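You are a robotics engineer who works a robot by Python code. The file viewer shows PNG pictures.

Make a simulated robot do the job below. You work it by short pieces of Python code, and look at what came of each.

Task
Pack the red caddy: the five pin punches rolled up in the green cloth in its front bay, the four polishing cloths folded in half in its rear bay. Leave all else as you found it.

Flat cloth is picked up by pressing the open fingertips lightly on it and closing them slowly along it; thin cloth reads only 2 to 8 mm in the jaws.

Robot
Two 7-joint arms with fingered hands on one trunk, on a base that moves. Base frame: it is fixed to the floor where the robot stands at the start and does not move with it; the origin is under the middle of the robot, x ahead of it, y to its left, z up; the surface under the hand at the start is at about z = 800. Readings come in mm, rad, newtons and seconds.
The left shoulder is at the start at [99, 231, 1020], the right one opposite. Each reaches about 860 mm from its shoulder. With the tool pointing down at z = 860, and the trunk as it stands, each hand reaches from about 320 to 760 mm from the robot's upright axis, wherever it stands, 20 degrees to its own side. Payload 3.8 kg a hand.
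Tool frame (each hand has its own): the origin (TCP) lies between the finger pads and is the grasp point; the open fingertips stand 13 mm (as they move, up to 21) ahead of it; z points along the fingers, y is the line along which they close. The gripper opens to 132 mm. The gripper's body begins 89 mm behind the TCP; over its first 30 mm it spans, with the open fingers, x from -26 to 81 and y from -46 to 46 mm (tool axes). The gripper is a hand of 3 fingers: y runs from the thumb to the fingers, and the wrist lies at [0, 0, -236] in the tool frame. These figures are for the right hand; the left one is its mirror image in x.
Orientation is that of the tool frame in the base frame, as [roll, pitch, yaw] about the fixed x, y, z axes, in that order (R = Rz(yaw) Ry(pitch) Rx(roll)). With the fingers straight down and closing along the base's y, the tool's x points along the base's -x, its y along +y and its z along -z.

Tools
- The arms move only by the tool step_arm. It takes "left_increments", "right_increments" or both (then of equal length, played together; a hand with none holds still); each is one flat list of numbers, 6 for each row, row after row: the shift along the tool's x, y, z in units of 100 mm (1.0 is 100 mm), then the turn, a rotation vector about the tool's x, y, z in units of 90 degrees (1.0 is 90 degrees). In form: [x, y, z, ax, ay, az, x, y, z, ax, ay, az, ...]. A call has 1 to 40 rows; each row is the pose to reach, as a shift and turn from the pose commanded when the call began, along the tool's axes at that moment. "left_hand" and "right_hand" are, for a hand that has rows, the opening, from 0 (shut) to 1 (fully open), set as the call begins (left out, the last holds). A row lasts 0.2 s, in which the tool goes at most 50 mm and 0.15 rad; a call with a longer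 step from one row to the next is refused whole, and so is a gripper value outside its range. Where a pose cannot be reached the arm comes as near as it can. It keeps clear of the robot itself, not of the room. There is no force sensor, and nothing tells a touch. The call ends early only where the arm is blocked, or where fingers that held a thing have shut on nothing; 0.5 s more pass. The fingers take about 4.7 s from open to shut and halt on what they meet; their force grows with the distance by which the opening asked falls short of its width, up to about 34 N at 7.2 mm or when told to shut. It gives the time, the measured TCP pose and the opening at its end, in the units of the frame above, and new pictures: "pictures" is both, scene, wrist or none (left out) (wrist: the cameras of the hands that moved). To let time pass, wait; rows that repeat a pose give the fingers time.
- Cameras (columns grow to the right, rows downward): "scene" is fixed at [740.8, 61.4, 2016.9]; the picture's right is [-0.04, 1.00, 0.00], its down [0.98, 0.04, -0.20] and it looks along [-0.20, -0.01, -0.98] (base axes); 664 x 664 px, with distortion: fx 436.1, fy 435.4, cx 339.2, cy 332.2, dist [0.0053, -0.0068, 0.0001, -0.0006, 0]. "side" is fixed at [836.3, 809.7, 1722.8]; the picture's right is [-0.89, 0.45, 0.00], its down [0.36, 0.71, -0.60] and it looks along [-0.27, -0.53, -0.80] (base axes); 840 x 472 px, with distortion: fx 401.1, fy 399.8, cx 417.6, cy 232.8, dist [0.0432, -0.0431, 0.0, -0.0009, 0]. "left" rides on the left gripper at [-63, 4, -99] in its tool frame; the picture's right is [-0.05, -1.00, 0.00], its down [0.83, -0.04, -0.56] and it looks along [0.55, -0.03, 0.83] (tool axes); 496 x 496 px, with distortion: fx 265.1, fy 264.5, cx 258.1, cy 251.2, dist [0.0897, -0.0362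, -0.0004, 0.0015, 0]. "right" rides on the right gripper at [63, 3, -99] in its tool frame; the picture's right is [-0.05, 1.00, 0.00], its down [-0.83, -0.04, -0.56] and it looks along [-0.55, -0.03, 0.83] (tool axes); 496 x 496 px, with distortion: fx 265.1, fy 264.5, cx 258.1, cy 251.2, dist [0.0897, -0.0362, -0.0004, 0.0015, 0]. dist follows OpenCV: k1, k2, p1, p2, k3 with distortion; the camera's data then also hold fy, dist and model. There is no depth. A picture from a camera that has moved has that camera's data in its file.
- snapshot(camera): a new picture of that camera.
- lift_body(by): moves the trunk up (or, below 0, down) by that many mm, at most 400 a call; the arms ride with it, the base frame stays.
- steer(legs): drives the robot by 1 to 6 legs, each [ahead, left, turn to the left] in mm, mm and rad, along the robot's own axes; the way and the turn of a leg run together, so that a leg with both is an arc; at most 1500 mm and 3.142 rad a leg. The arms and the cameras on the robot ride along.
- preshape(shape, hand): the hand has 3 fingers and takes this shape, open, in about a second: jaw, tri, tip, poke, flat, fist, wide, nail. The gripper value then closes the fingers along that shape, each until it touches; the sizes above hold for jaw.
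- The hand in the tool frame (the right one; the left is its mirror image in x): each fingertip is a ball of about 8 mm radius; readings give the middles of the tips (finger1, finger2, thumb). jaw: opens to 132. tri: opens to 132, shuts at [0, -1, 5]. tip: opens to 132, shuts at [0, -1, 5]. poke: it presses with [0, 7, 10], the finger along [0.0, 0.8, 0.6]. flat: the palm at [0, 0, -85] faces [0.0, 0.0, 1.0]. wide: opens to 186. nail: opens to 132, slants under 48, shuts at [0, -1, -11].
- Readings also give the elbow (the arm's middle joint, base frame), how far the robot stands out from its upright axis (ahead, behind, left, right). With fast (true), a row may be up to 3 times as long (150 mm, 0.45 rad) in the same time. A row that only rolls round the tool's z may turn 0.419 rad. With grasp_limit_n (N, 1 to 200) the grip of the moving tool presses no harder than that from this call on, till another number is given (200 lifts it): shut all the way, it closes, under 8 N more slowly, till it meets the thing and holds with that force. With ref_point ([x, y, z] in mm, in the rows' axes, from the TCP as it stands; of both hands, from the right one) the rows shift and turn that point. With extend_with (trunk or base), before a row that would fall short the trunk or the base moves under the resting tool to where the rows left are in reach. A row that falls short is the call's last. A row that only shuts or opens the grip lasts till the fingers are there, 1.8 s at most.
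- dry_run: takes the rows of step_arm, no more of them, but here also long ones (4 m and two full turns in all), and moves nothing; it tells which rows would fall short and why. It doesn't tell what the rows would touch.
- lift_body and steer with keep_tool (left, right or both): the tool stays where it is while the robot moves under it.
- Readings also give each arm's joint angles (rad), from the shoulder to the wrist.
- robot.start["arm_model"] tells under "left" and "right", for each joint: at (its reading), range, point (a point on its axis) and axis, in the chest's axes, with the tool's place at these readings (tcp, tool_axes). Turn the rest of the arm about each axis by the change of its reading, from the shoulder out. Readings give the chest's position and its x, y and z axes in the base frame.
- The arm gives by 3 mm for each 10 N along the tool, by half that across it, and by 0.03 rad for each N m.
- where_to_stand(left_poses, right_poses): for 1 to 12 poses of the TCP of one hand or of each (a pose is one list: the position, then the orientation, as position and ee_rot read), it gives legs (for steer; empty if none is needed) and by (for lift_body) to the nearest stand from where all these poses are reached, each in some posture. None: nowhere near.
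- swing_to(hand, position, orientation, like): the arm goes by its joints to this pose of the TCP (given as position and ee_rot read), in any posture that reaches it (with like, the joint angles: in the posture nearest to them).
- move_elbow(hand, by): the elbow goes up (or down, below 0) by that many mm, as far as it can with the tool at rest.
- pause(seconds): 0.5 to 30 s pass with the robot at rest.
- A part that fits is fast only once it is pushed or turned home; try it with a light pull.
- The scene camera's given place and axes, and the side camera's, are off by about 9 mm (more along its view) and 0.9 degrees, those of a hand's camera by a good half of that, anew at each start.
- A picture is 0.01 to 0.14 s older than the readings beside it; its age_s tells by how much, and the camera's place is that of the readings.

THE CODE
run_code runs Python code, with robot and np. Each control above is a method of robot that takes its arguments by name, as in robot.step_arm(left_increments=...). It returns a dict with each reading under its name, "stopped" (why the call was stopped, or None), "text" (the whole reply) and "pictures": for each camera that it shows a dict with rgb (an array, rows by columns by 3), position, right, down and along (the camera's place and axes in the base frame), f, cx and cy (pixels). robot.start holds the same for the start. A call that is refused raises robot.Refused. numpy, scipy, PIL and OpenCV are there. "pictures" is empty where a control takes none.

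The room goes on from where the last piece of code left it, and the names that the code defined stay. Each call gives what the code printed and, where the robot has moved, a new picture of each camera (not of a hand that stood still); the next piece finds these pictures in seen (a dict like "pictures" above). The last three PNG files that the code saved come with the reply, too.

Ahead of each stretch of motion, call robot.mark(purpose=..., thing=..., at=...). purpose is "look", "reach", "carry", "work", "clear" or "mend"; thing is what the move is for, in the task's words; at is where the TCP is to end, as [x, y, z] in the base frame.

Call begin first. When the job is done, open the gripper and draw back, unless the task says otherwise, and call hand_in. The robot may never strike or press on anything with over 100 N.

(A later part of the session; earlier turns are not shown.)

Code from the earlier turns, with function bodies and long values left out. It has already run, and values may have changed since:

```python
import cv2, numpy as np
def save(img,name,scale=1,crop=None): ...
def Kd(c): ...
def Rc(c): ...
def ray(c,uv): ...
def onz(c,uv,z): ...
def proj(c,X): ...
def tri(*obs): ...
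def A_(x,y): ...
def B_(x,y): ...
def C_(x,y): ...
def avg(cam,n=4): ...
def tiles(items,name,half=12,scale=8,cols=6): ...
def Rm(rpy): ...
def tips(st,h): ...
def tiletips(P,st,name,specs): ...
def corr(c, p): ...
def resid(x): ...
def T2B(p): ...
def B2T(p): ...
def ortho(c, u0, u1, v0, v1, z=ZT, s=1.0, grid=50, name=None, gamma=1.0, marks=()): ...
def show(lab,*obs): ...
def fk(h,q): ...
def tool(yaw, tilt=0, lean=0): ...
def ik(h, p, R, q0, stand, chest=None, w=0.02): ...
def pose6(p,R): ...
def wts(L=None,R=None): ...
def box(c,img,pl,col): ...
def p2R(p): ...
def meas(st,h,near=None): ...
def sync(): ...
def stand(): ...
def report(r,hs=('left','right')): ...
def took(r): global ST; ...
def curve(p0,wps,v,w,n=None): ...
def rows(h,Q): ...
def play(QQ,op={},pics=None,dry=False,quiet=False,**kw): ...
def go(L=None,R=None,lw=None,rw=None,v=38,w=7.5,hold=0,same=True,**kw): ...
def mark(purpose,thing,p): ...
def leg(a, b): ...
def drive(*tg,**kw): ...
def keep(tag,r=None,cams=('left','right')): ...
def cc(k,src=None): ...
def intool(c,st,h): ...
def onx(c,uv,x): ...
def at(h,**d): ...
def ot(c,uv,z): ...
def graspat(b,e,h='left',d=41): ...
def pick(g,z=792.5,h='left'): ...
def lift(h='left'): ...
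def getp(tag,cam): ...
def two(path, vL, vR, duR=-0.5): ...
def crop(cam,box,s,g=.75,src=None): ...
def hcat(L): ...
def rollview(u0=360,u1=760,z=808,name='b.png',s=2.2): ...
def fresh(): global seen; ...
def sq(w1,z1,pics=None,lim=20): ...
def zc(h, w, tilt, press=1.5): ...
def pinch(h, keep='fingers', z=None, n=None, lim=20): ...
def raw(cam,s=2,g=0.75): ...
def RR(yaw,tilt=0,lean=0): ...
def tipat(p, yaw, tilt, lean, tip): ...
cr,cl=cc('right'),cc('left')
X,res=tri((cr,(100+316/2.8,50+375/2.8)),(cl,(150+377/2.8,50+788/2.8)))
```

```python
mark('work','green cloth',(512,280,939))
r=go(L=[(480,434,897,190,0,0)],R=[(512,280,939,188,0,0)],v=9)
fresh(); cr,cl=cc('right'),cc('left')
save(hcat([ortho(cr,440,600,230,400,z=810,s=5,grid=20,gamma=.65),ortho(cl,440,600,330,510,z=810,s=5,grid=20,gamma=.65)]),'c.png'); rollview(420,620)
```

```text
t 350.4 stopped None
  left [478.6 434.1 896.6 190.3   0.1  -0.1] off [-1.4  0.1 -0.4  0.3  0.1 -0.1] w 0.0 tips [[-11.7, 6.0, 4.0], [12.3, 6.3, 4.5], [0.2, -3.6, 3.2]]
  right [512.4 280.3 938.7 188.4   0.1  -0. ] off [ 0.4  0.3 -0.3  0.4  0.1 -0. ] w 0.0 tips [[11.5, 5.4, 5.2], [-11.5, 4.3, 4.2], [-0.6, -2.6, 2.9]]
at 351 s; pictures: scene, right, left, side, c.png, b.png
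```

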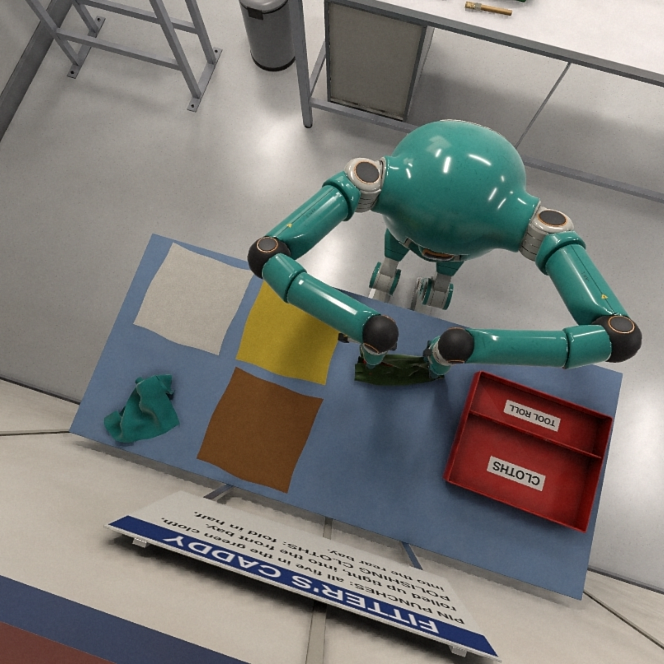

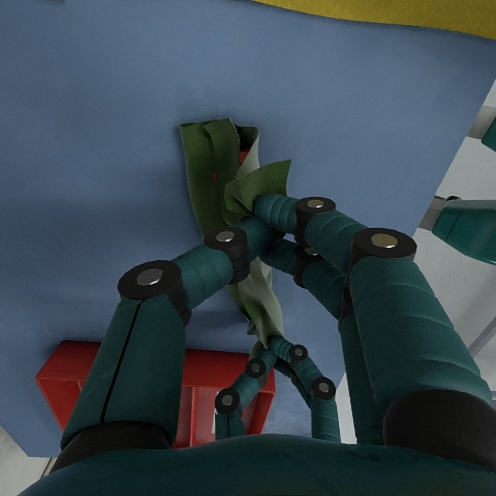

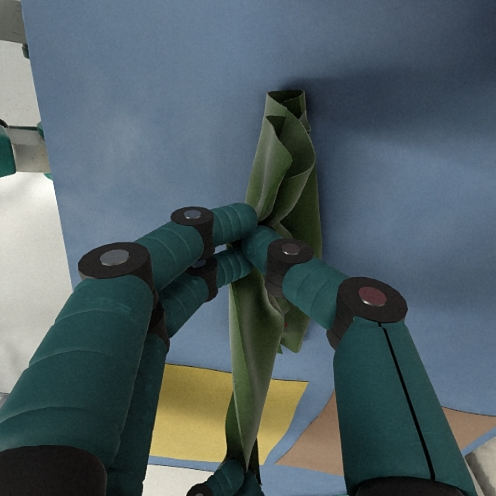

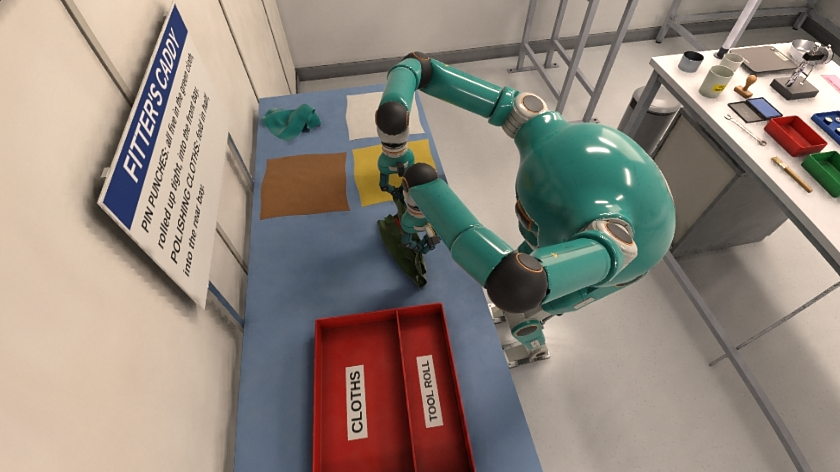

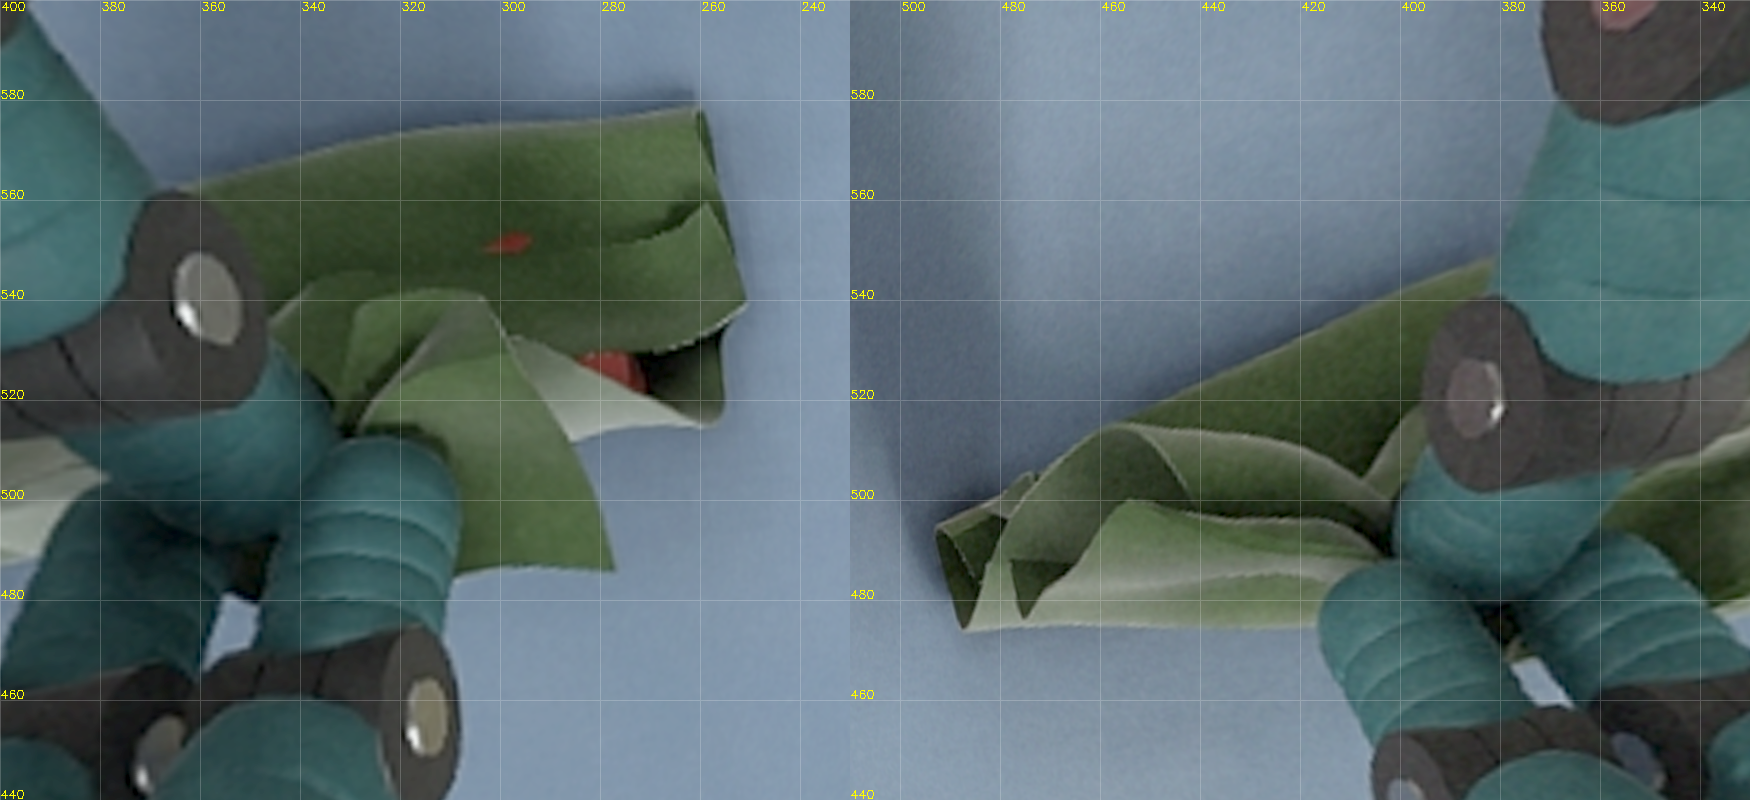

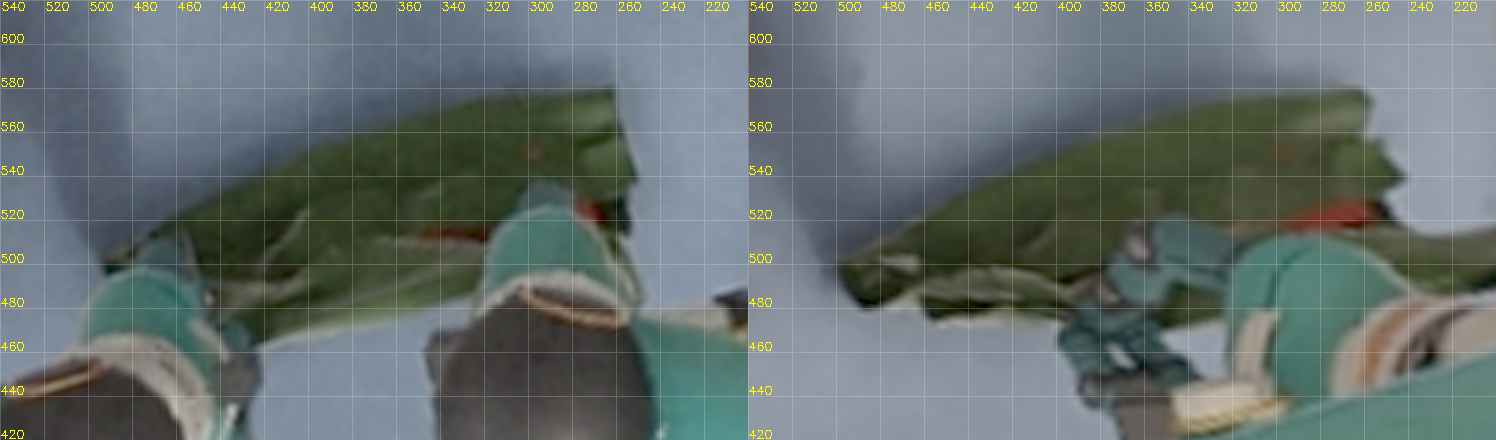

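```python
R=[(560,283,931,190,6,0),(604,288,896,192,12,0),(622,292,850,193,15,0),(621,293,826,193,15,0)]
L=[(512,437,892,192,6,0),(543,442,866,194,12,0),(556,446,838,195,15,0),(556,447,824,195,15,0)]
go(L=L,R=R,dry=True)
mark('work','green cloth',R[-1][:3])
r=go(L=L,R=R,v=20)
fresh(); save(hcat([crop('left',(0,0,496,496),1.8),crop('right',(0,0,496,496),1.8)]),'a.png'); rollview(440,680)
```

```text
7 rows: every row is in reach
left fingertips at the last pose, as now bent (base frame): [[649.0, 293.0, 822.0], [648.0, 269.0, 820.0], [657.0, 281.0, 819.0]]
right fingertips at the last pose, as now bent (base frame): [[671.0, 103.0, 822.0], [672.0, 127.0, 823.0], [679.0, 115.0, 822.0]]
t 353.0 stopped None
  left [554.7 447.4 824.  195.1  14.9  -0.2] off [-1.3  0.4  0.   0.1 -0.1 -0.2] w 0.0 tips [[-11.7, 6.0, 4.0], [12.3, 6.3, 4.5], [0.2, -3.6, 3.2]]
  right [621.5 293.3 826.5 192.8  15.   -0.2] off [ 0.5  0.3  0.5 -0.2  0.  -0.2] w 0.0 tips [[11.5, 5.4, 5.2], [-11.5, 4.3, 4.2], [-0.6, -2.6, 2.9]]
at 353 s; pictures: scene, right, left, side, a.png, b.png
```

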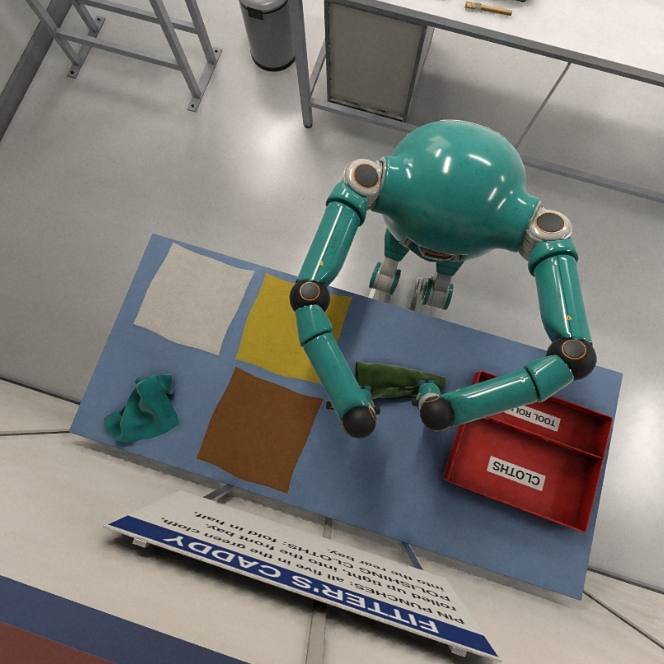

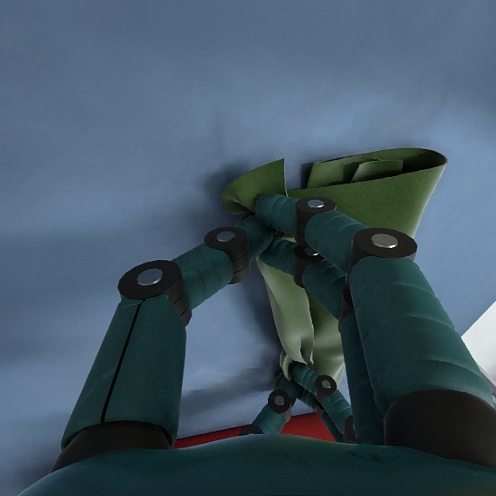

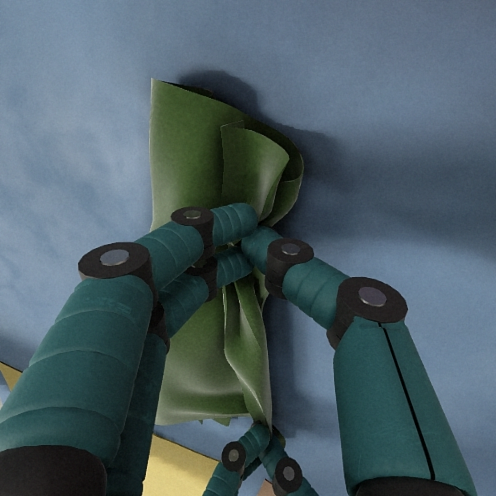

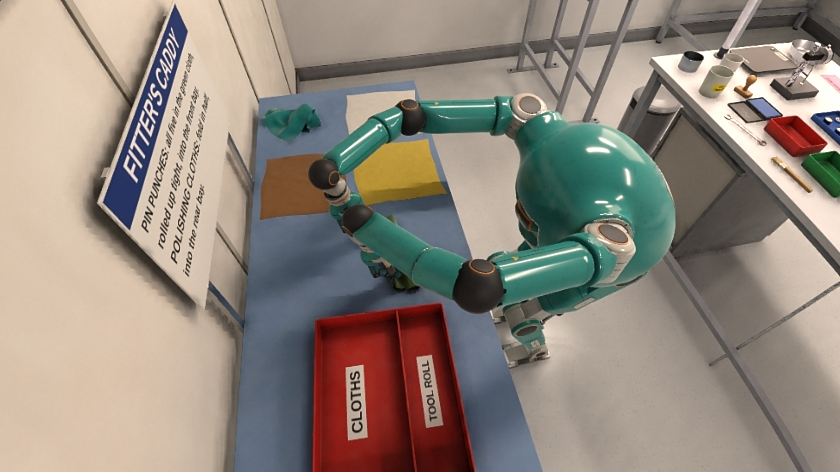

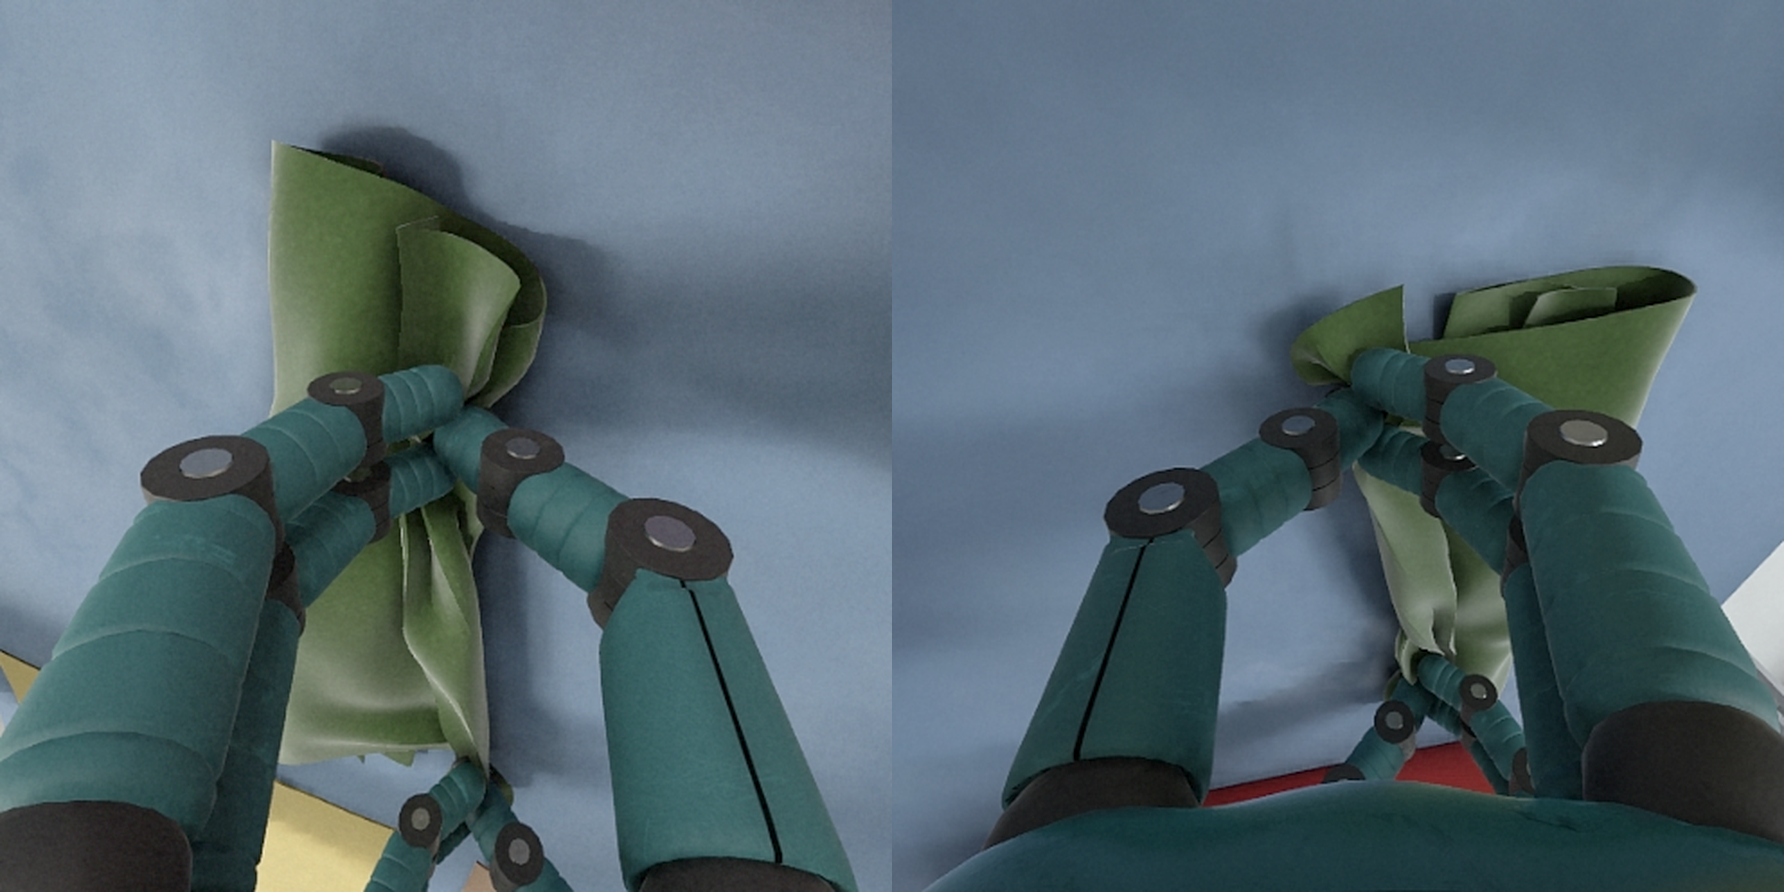

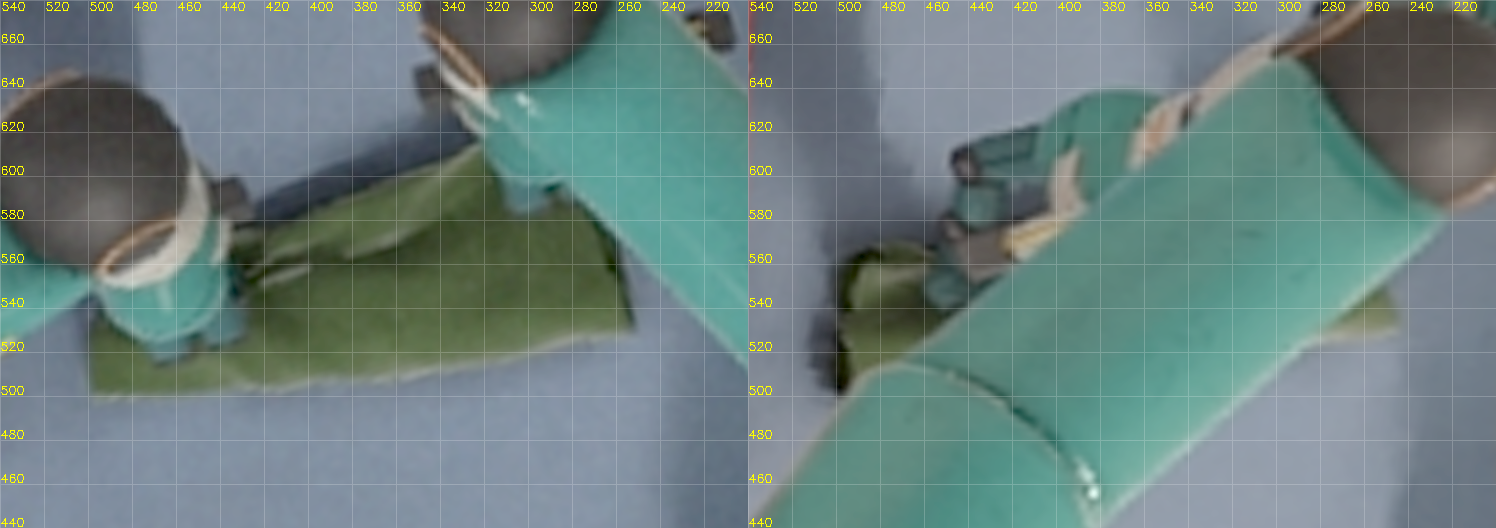

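```python
mark('clear','green cloth',(600,305,885))
r=play({'left':np.array([at('left',du=2*k) for k in (1,2,3,4)]),'right':np.array([at('right',du=2*k) for k in (1,2,3,4)])},{'left':30,'right':30})
r=go(L=[at('left',du=8,dz=26),(545,500,900,190,4,-6)],R=[at('right',du=8,dz=28),(572,312,892,191,0,0)],rw=86,v=26)
fresh(); cr,cl=cc('right'),cc('left')
save(hcat([ortho(cr,480,660,230,420,z=812,s=4.5,grid=20,gamma=.65),ortho(cl,480,660,330,520,z=812,s=4.5,grid=20,gamma=.65)]),'c.png'); rollview(440,680)
```

```text
t 354.5 stopped None
  left [562.3 446.9 823.4 195.1  14.9  -0.2] off [-1.7 -0.1 -0.6  0.1 -0.1 -0.2] w 31.3 tips [[-12.9, 23.5, 4.8], [12.0, 23.0, 5.1], [0.7, -23.7, 4.5]]
  right [628.8 293.3 826.3 192.8  15.   -0.2] off [-0.2  0.3  0.3 -0.2  0.  -0.2] w 32.2 tips [[12.2, 23.5, 5.4], [-12.9, 22.3, 5.0], [0.4, -24.1, 3.3]]
t 356.5 stopped None
  left [544.  500.  899.5 190.1   4.1  -5.9] off [-1.  -0.  -0.5  0.1  0.1  0.1] w 31.3 tips [[-12.9, 23.5, 4.8], [12.0, 23.0, 5.1], [0.7, -23.7, 4.5]]
  right [571.9 311.8 892.2 191.1  -0.3   0.2] off [-0.1 -0.2  0.2  0.1 -0.3  0.2] w 82.5 tips [[11.8, 52.2, 5.0], [-12.5, 49.7, 5.0], [-0.8, -51.7, 4.0]]
at 357 s; pictures: scene, right, left, side, c.png, b.png
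```

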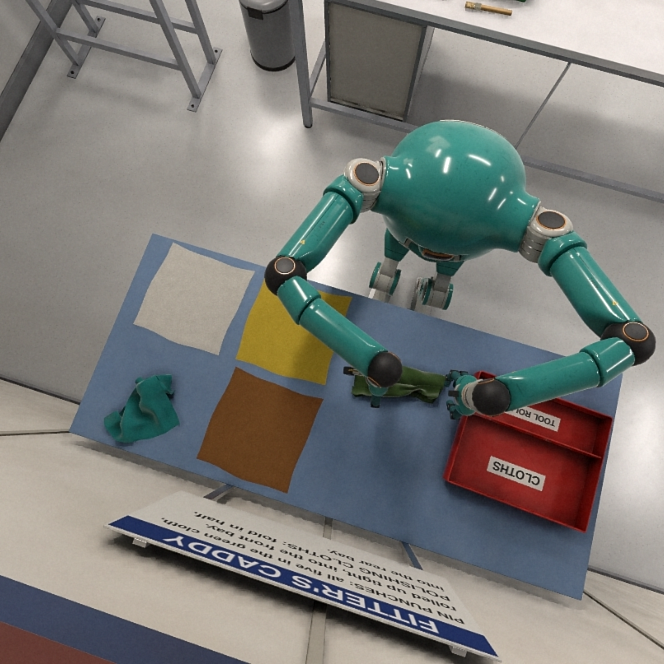

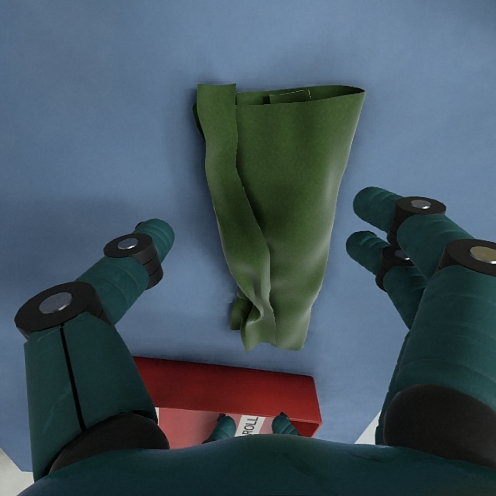

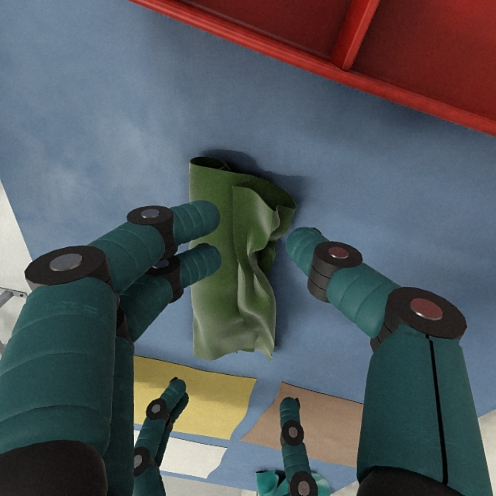

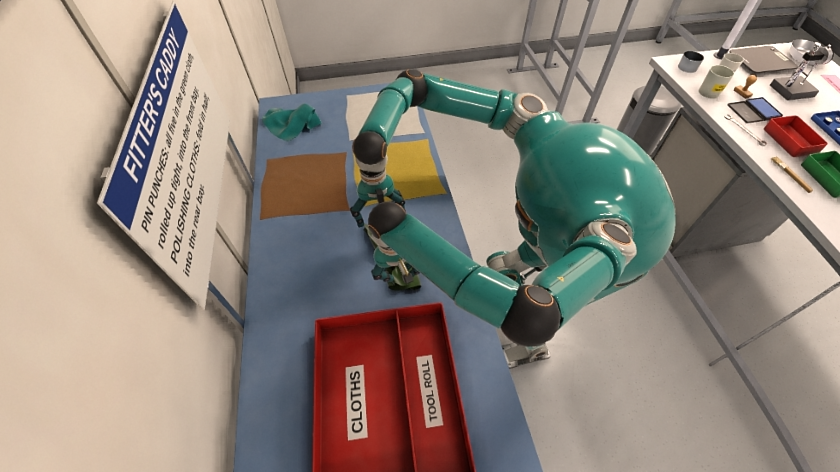

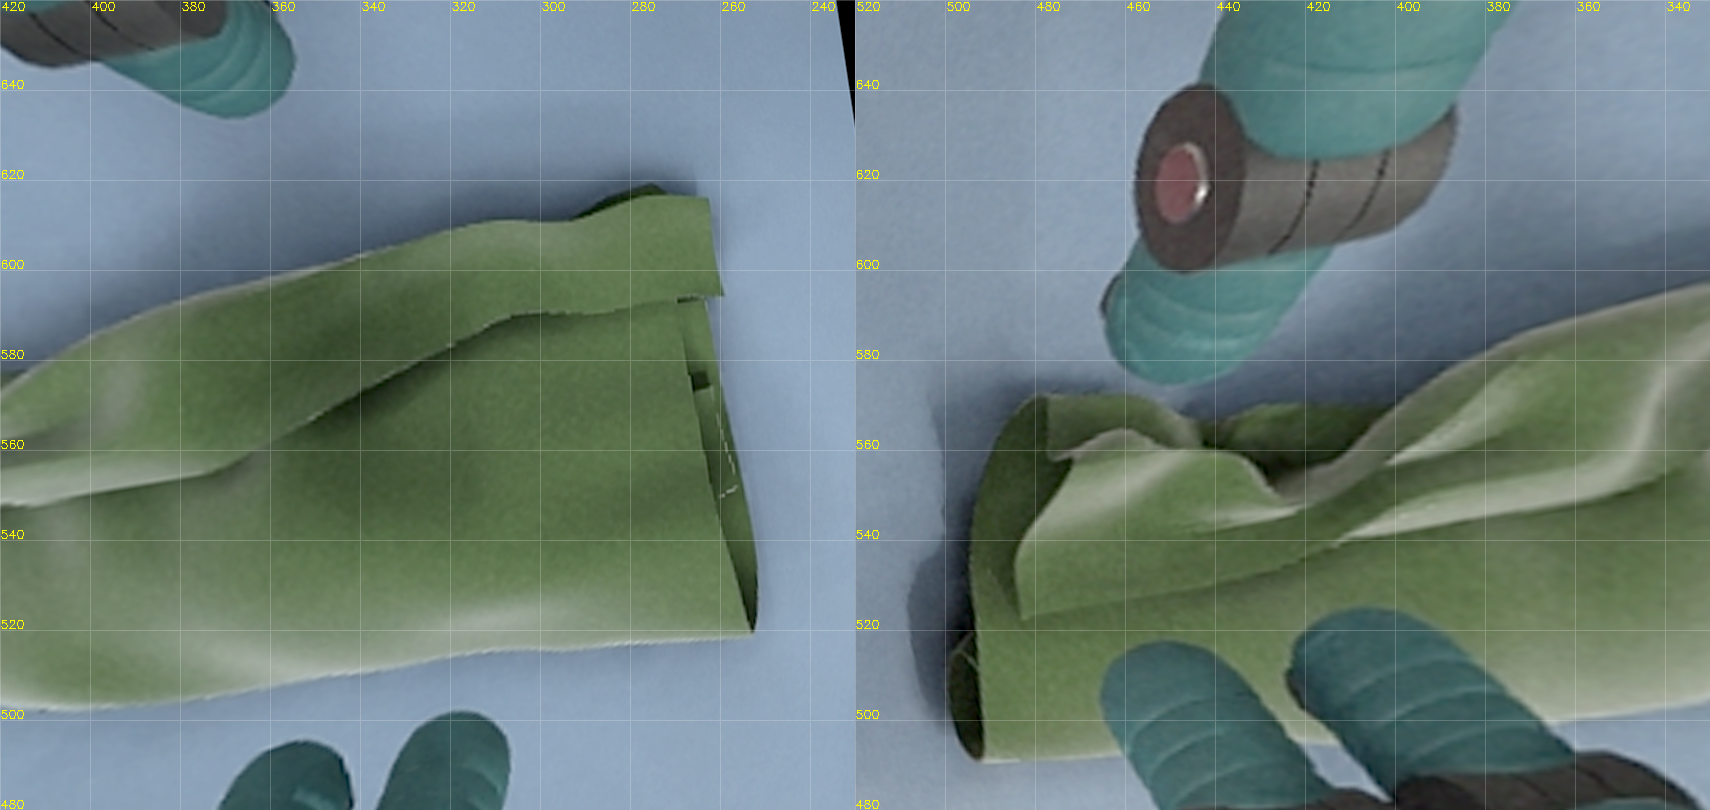

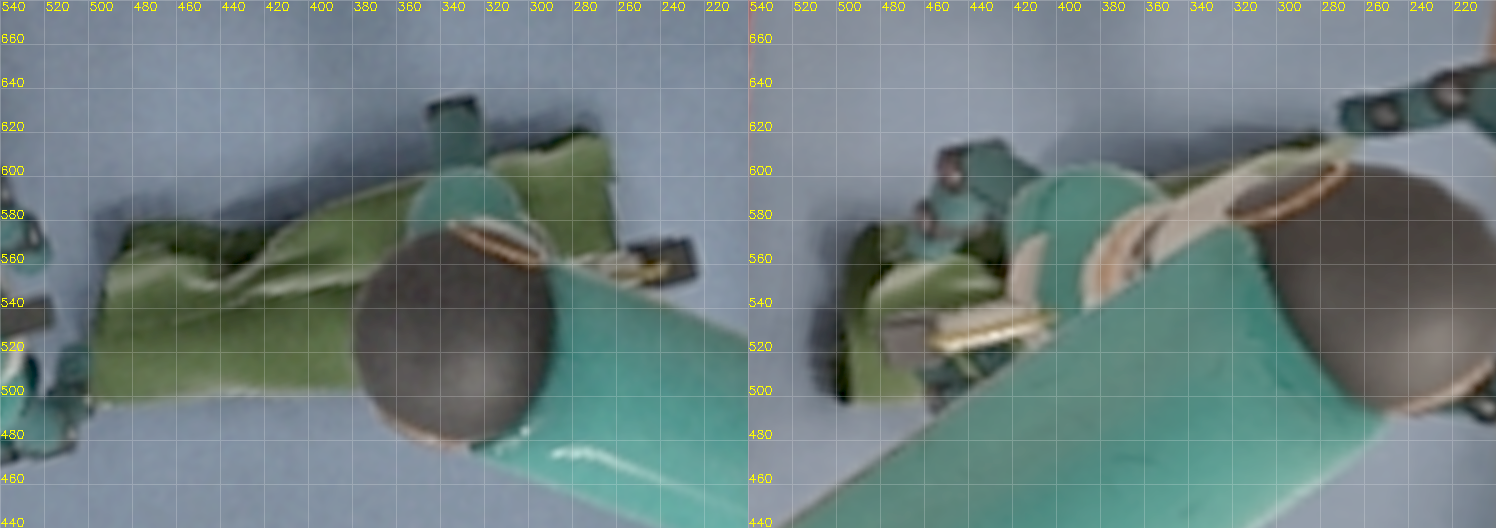

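```python
TR=[-0.3,-51.7,4.0]; TL=[0.5,-23.7,4.5]
pr_=lambda u,v,z: tipat((u,v,z),191,20,7,TR)
pl_=lambda u,v,z: tipat((u,v,z),190,20,-7,TL)
R=[pr_(562,328,842),pr_(567,329,822),pr_(580,332,819.5),pr_(594,335,807),pr_(604,337,804.2),pr_(640,344,803.6),pr_(640,344,822)]
L=[pl_(512,460,838),pl_(517,461,813),pl_(530,463,809),pl_(548,466,803.5),pl_(566,469,802),pl_(618,478,801.6),pl_(618,478,820)]
print(np.round(R,0)); go(L=L,R=R,v=20,dry=True)
```

```text
[[515. 317. 870. 191.  20.   7.]
 [520. 318. 850. 191.  20.   7.]
 [533. 321. 847. 191.  20.   7.]
 [547. 324. 835. 191.  20.   7.]
 [557. 326. 832. 191.  20.   7.]
 [593. 333. 832. 191.  20.   7.]
 [593. 333. 850. 191.  20.   7.]]
14 rows: every row is in reach
left fingertips at the last pose, as now bent (base frame): [[680.0, 310.0, 843.0], [679.0, 286.0, 844.0], [724.0, 294.0, 828.0]]
right fingertips at the last pose, as now bent (base frame): [[610.0, 154.0, 859.0], [614.0, 177.0, 863.0], [710.0, 158.0, 830.0]]
at 357 s; pictures: scene, side
```

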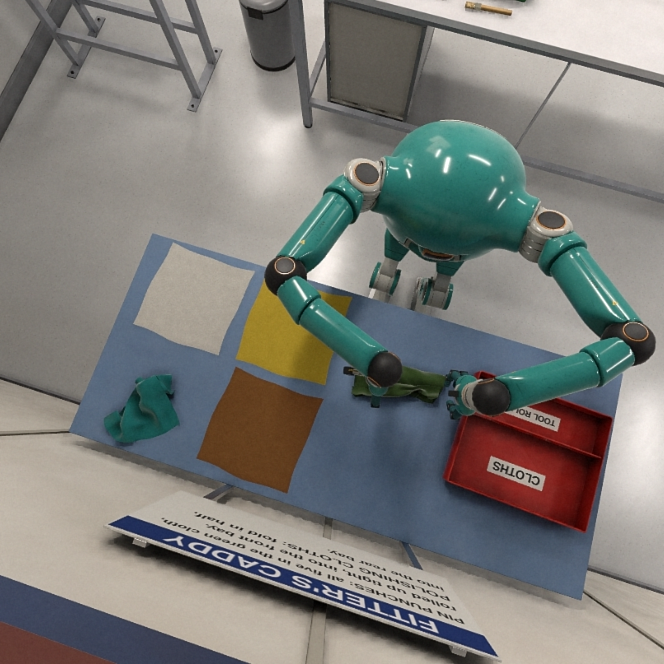

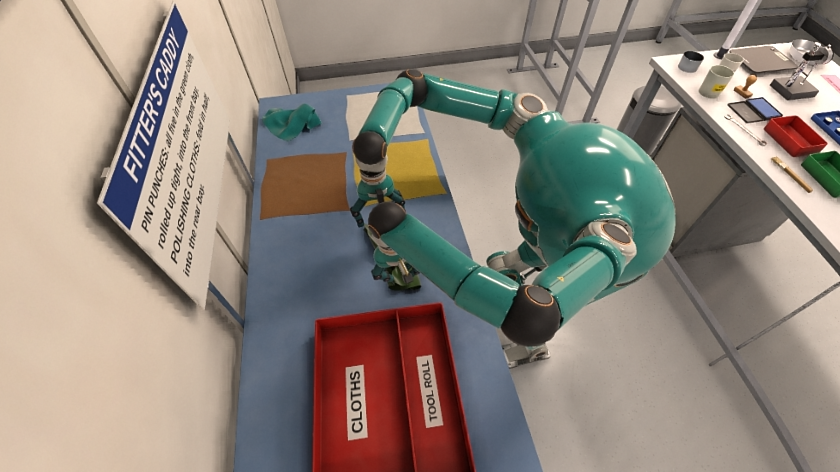

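```python
mark('work','green cloth',R[1][:3])
r=go(L=L[:2],R=R[:2],v=22)
fresh(); save(hcat([crop('left',(50,50,450,450),2.2),crop('right',(50,50,450,450),2.2)]),'a.png')
```

```text
t 358.4 stopped None
  left [495.9 458.2 833.9 189.8  19.8  -7.2] off [-0.8  0.2  0.3 -0.2 -0.2 -0.2] w 31.3 tips [[-12.9, 23.5, 4.8], [12.0, 23.0, 5.1], [0.7, -23.7, 4.5]]
  right [520.9 318.6 850.5 191.1  19.9   7.1] off [ 0.6  0.2  0.6  0.1 -0.1  0.1] w 82.5 tips [[11.8, 52.2, 5.0], [-11.9, 50.9, 4.8], [-0.8, -51.7, 4.0]]
at 359 s; pictures: scene, right, left, side, a.png
```

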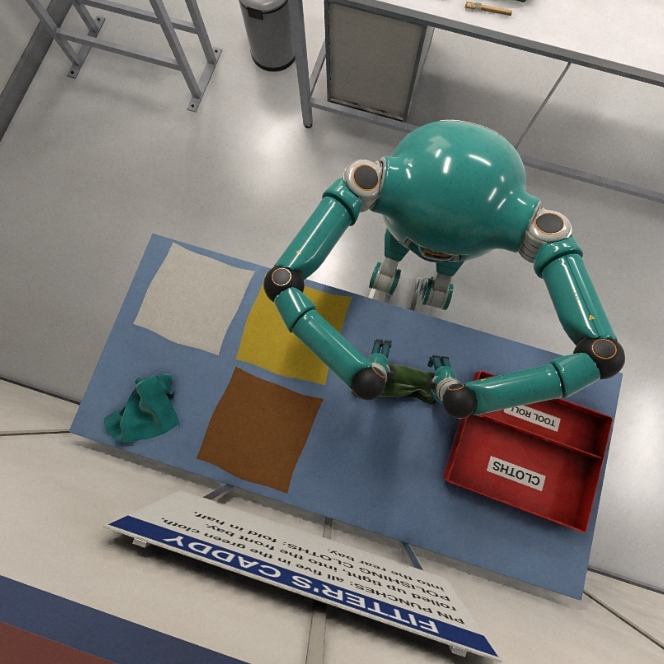

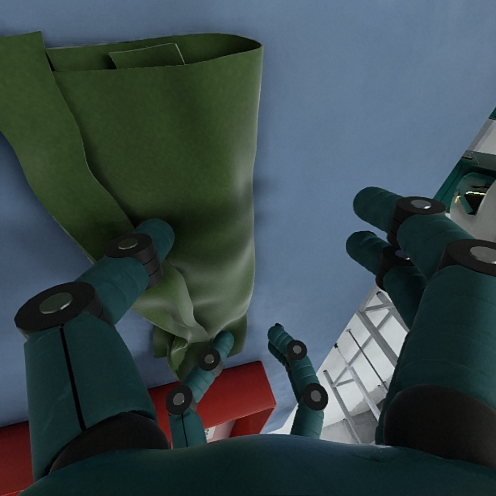

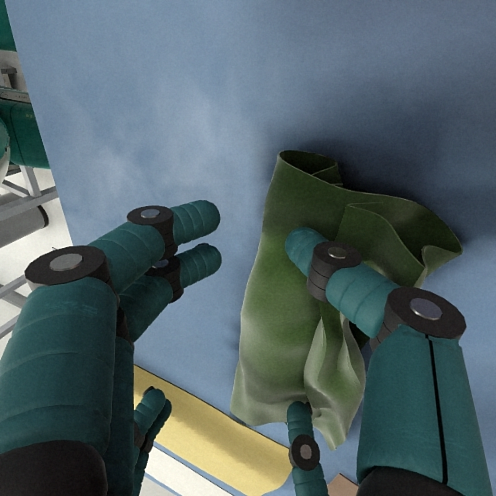

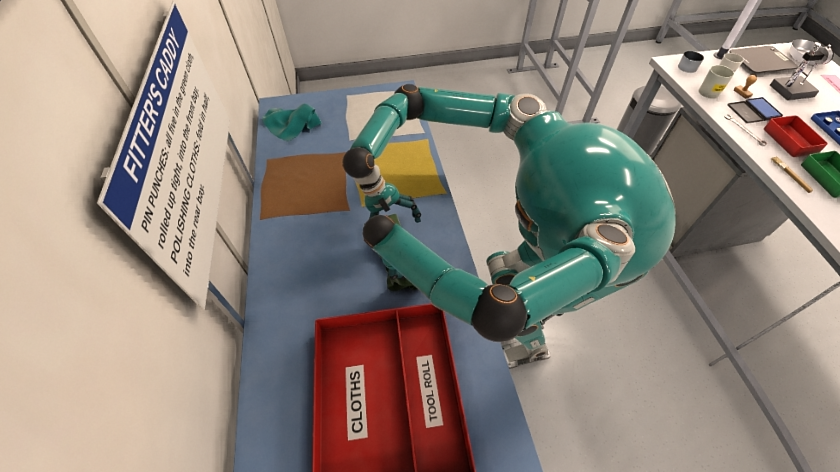

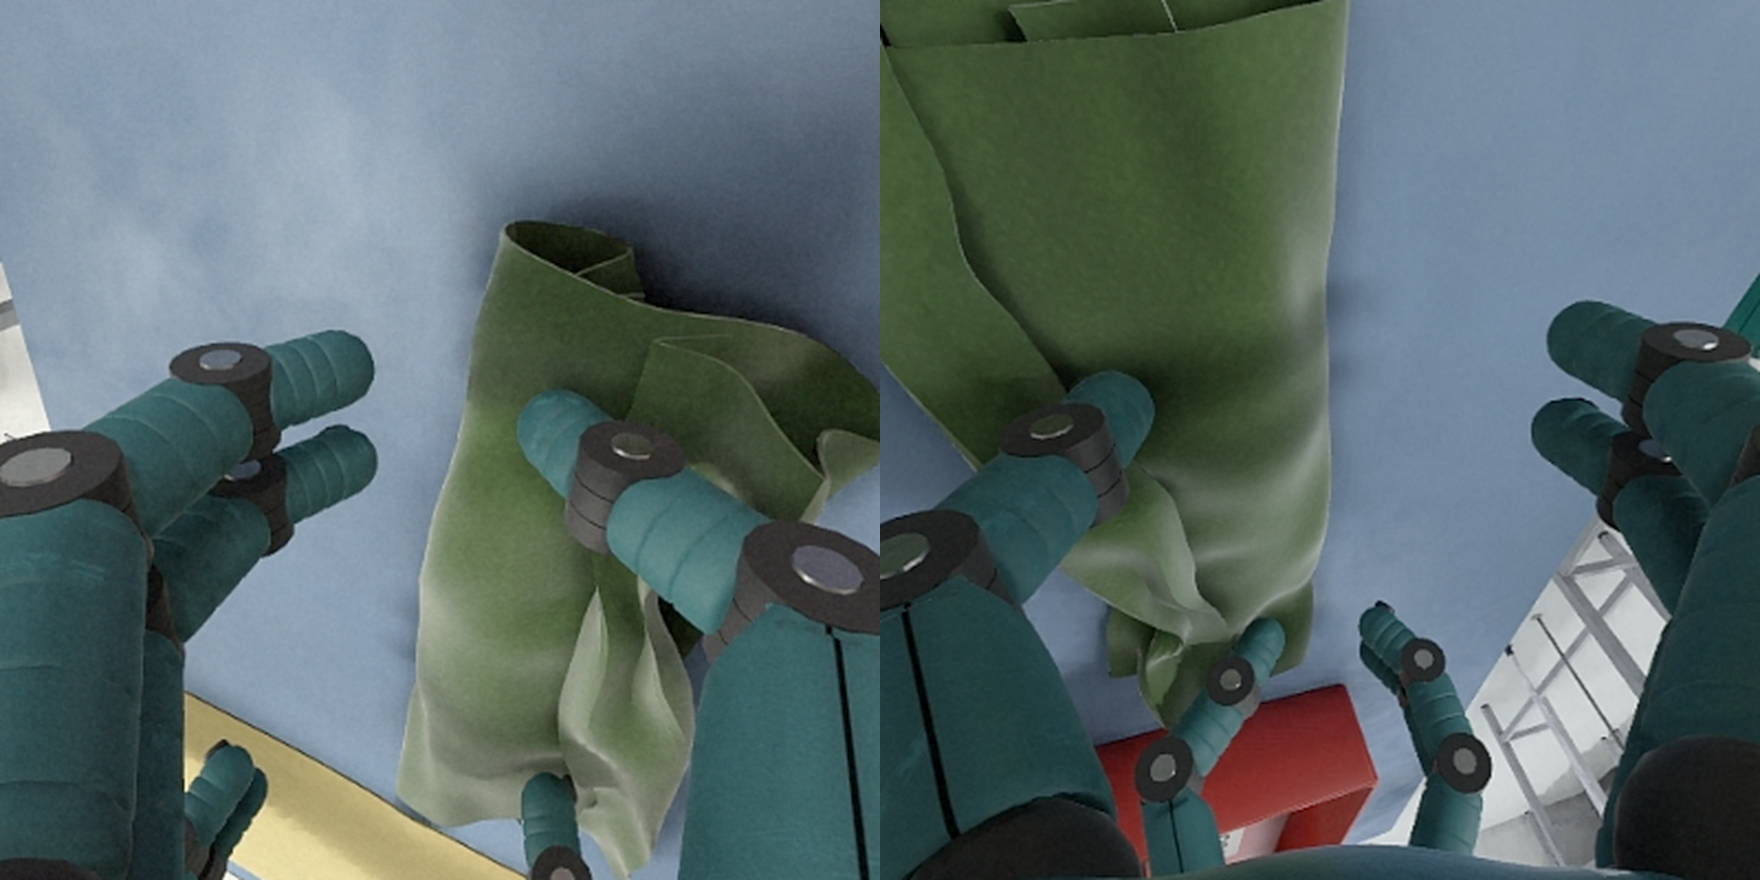

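```python
R2=[pr_(580,332,820),pr_(595,335,808),pr_(605,337,804.2),pr_(640,344,803.6),pr_(641,344,826),(560,326,880,191,6,3)]
L2=[pl_(530,463,809),pl_(548,466,803.5),pl_(566,469,802),pl_(618,478,801.6),pl_(619,478,824),(540,484,880,190,6,-6)]
mark('work','green cloth',R2[3][:3])
r=go(L=L2,R=R2,v=20)
fresh(); cr,cl=cc('right'),cc('left')
save(hcat([ortho(cr,480,670,230,420,z=806,s=4.5,grid=20,gamma=.65),ortho(cl,480,670,330,520,z=806,s=4.5,grid=20,gamma=.65)]),'c.png'); rollview(440,680)
```

```text
t 361.5 stopped None
  left [538.6 484.1 879.  190.1   5.9  -6.3] off [-1.4  0.1 -1.   0.1 -0.1 -0.3] w 31.6 tips [[-12.9, 23.5, 4.8], [12.0, 23.0, 5.1], [0.7, -23.7, 4.5]]
  right [560.  325.4 880.  190.8   6.    3. ] off [-0.  -0.6  0.  -0.2  0.  -0. ] w 82.5 tips [[11.8, 52.2, 5.0], [-11.9, 50.9, 4.8], [-0.8, -51.7, 4.0]]
at 361 s; pictures: scene, right, left, side, c.png, b.png
```

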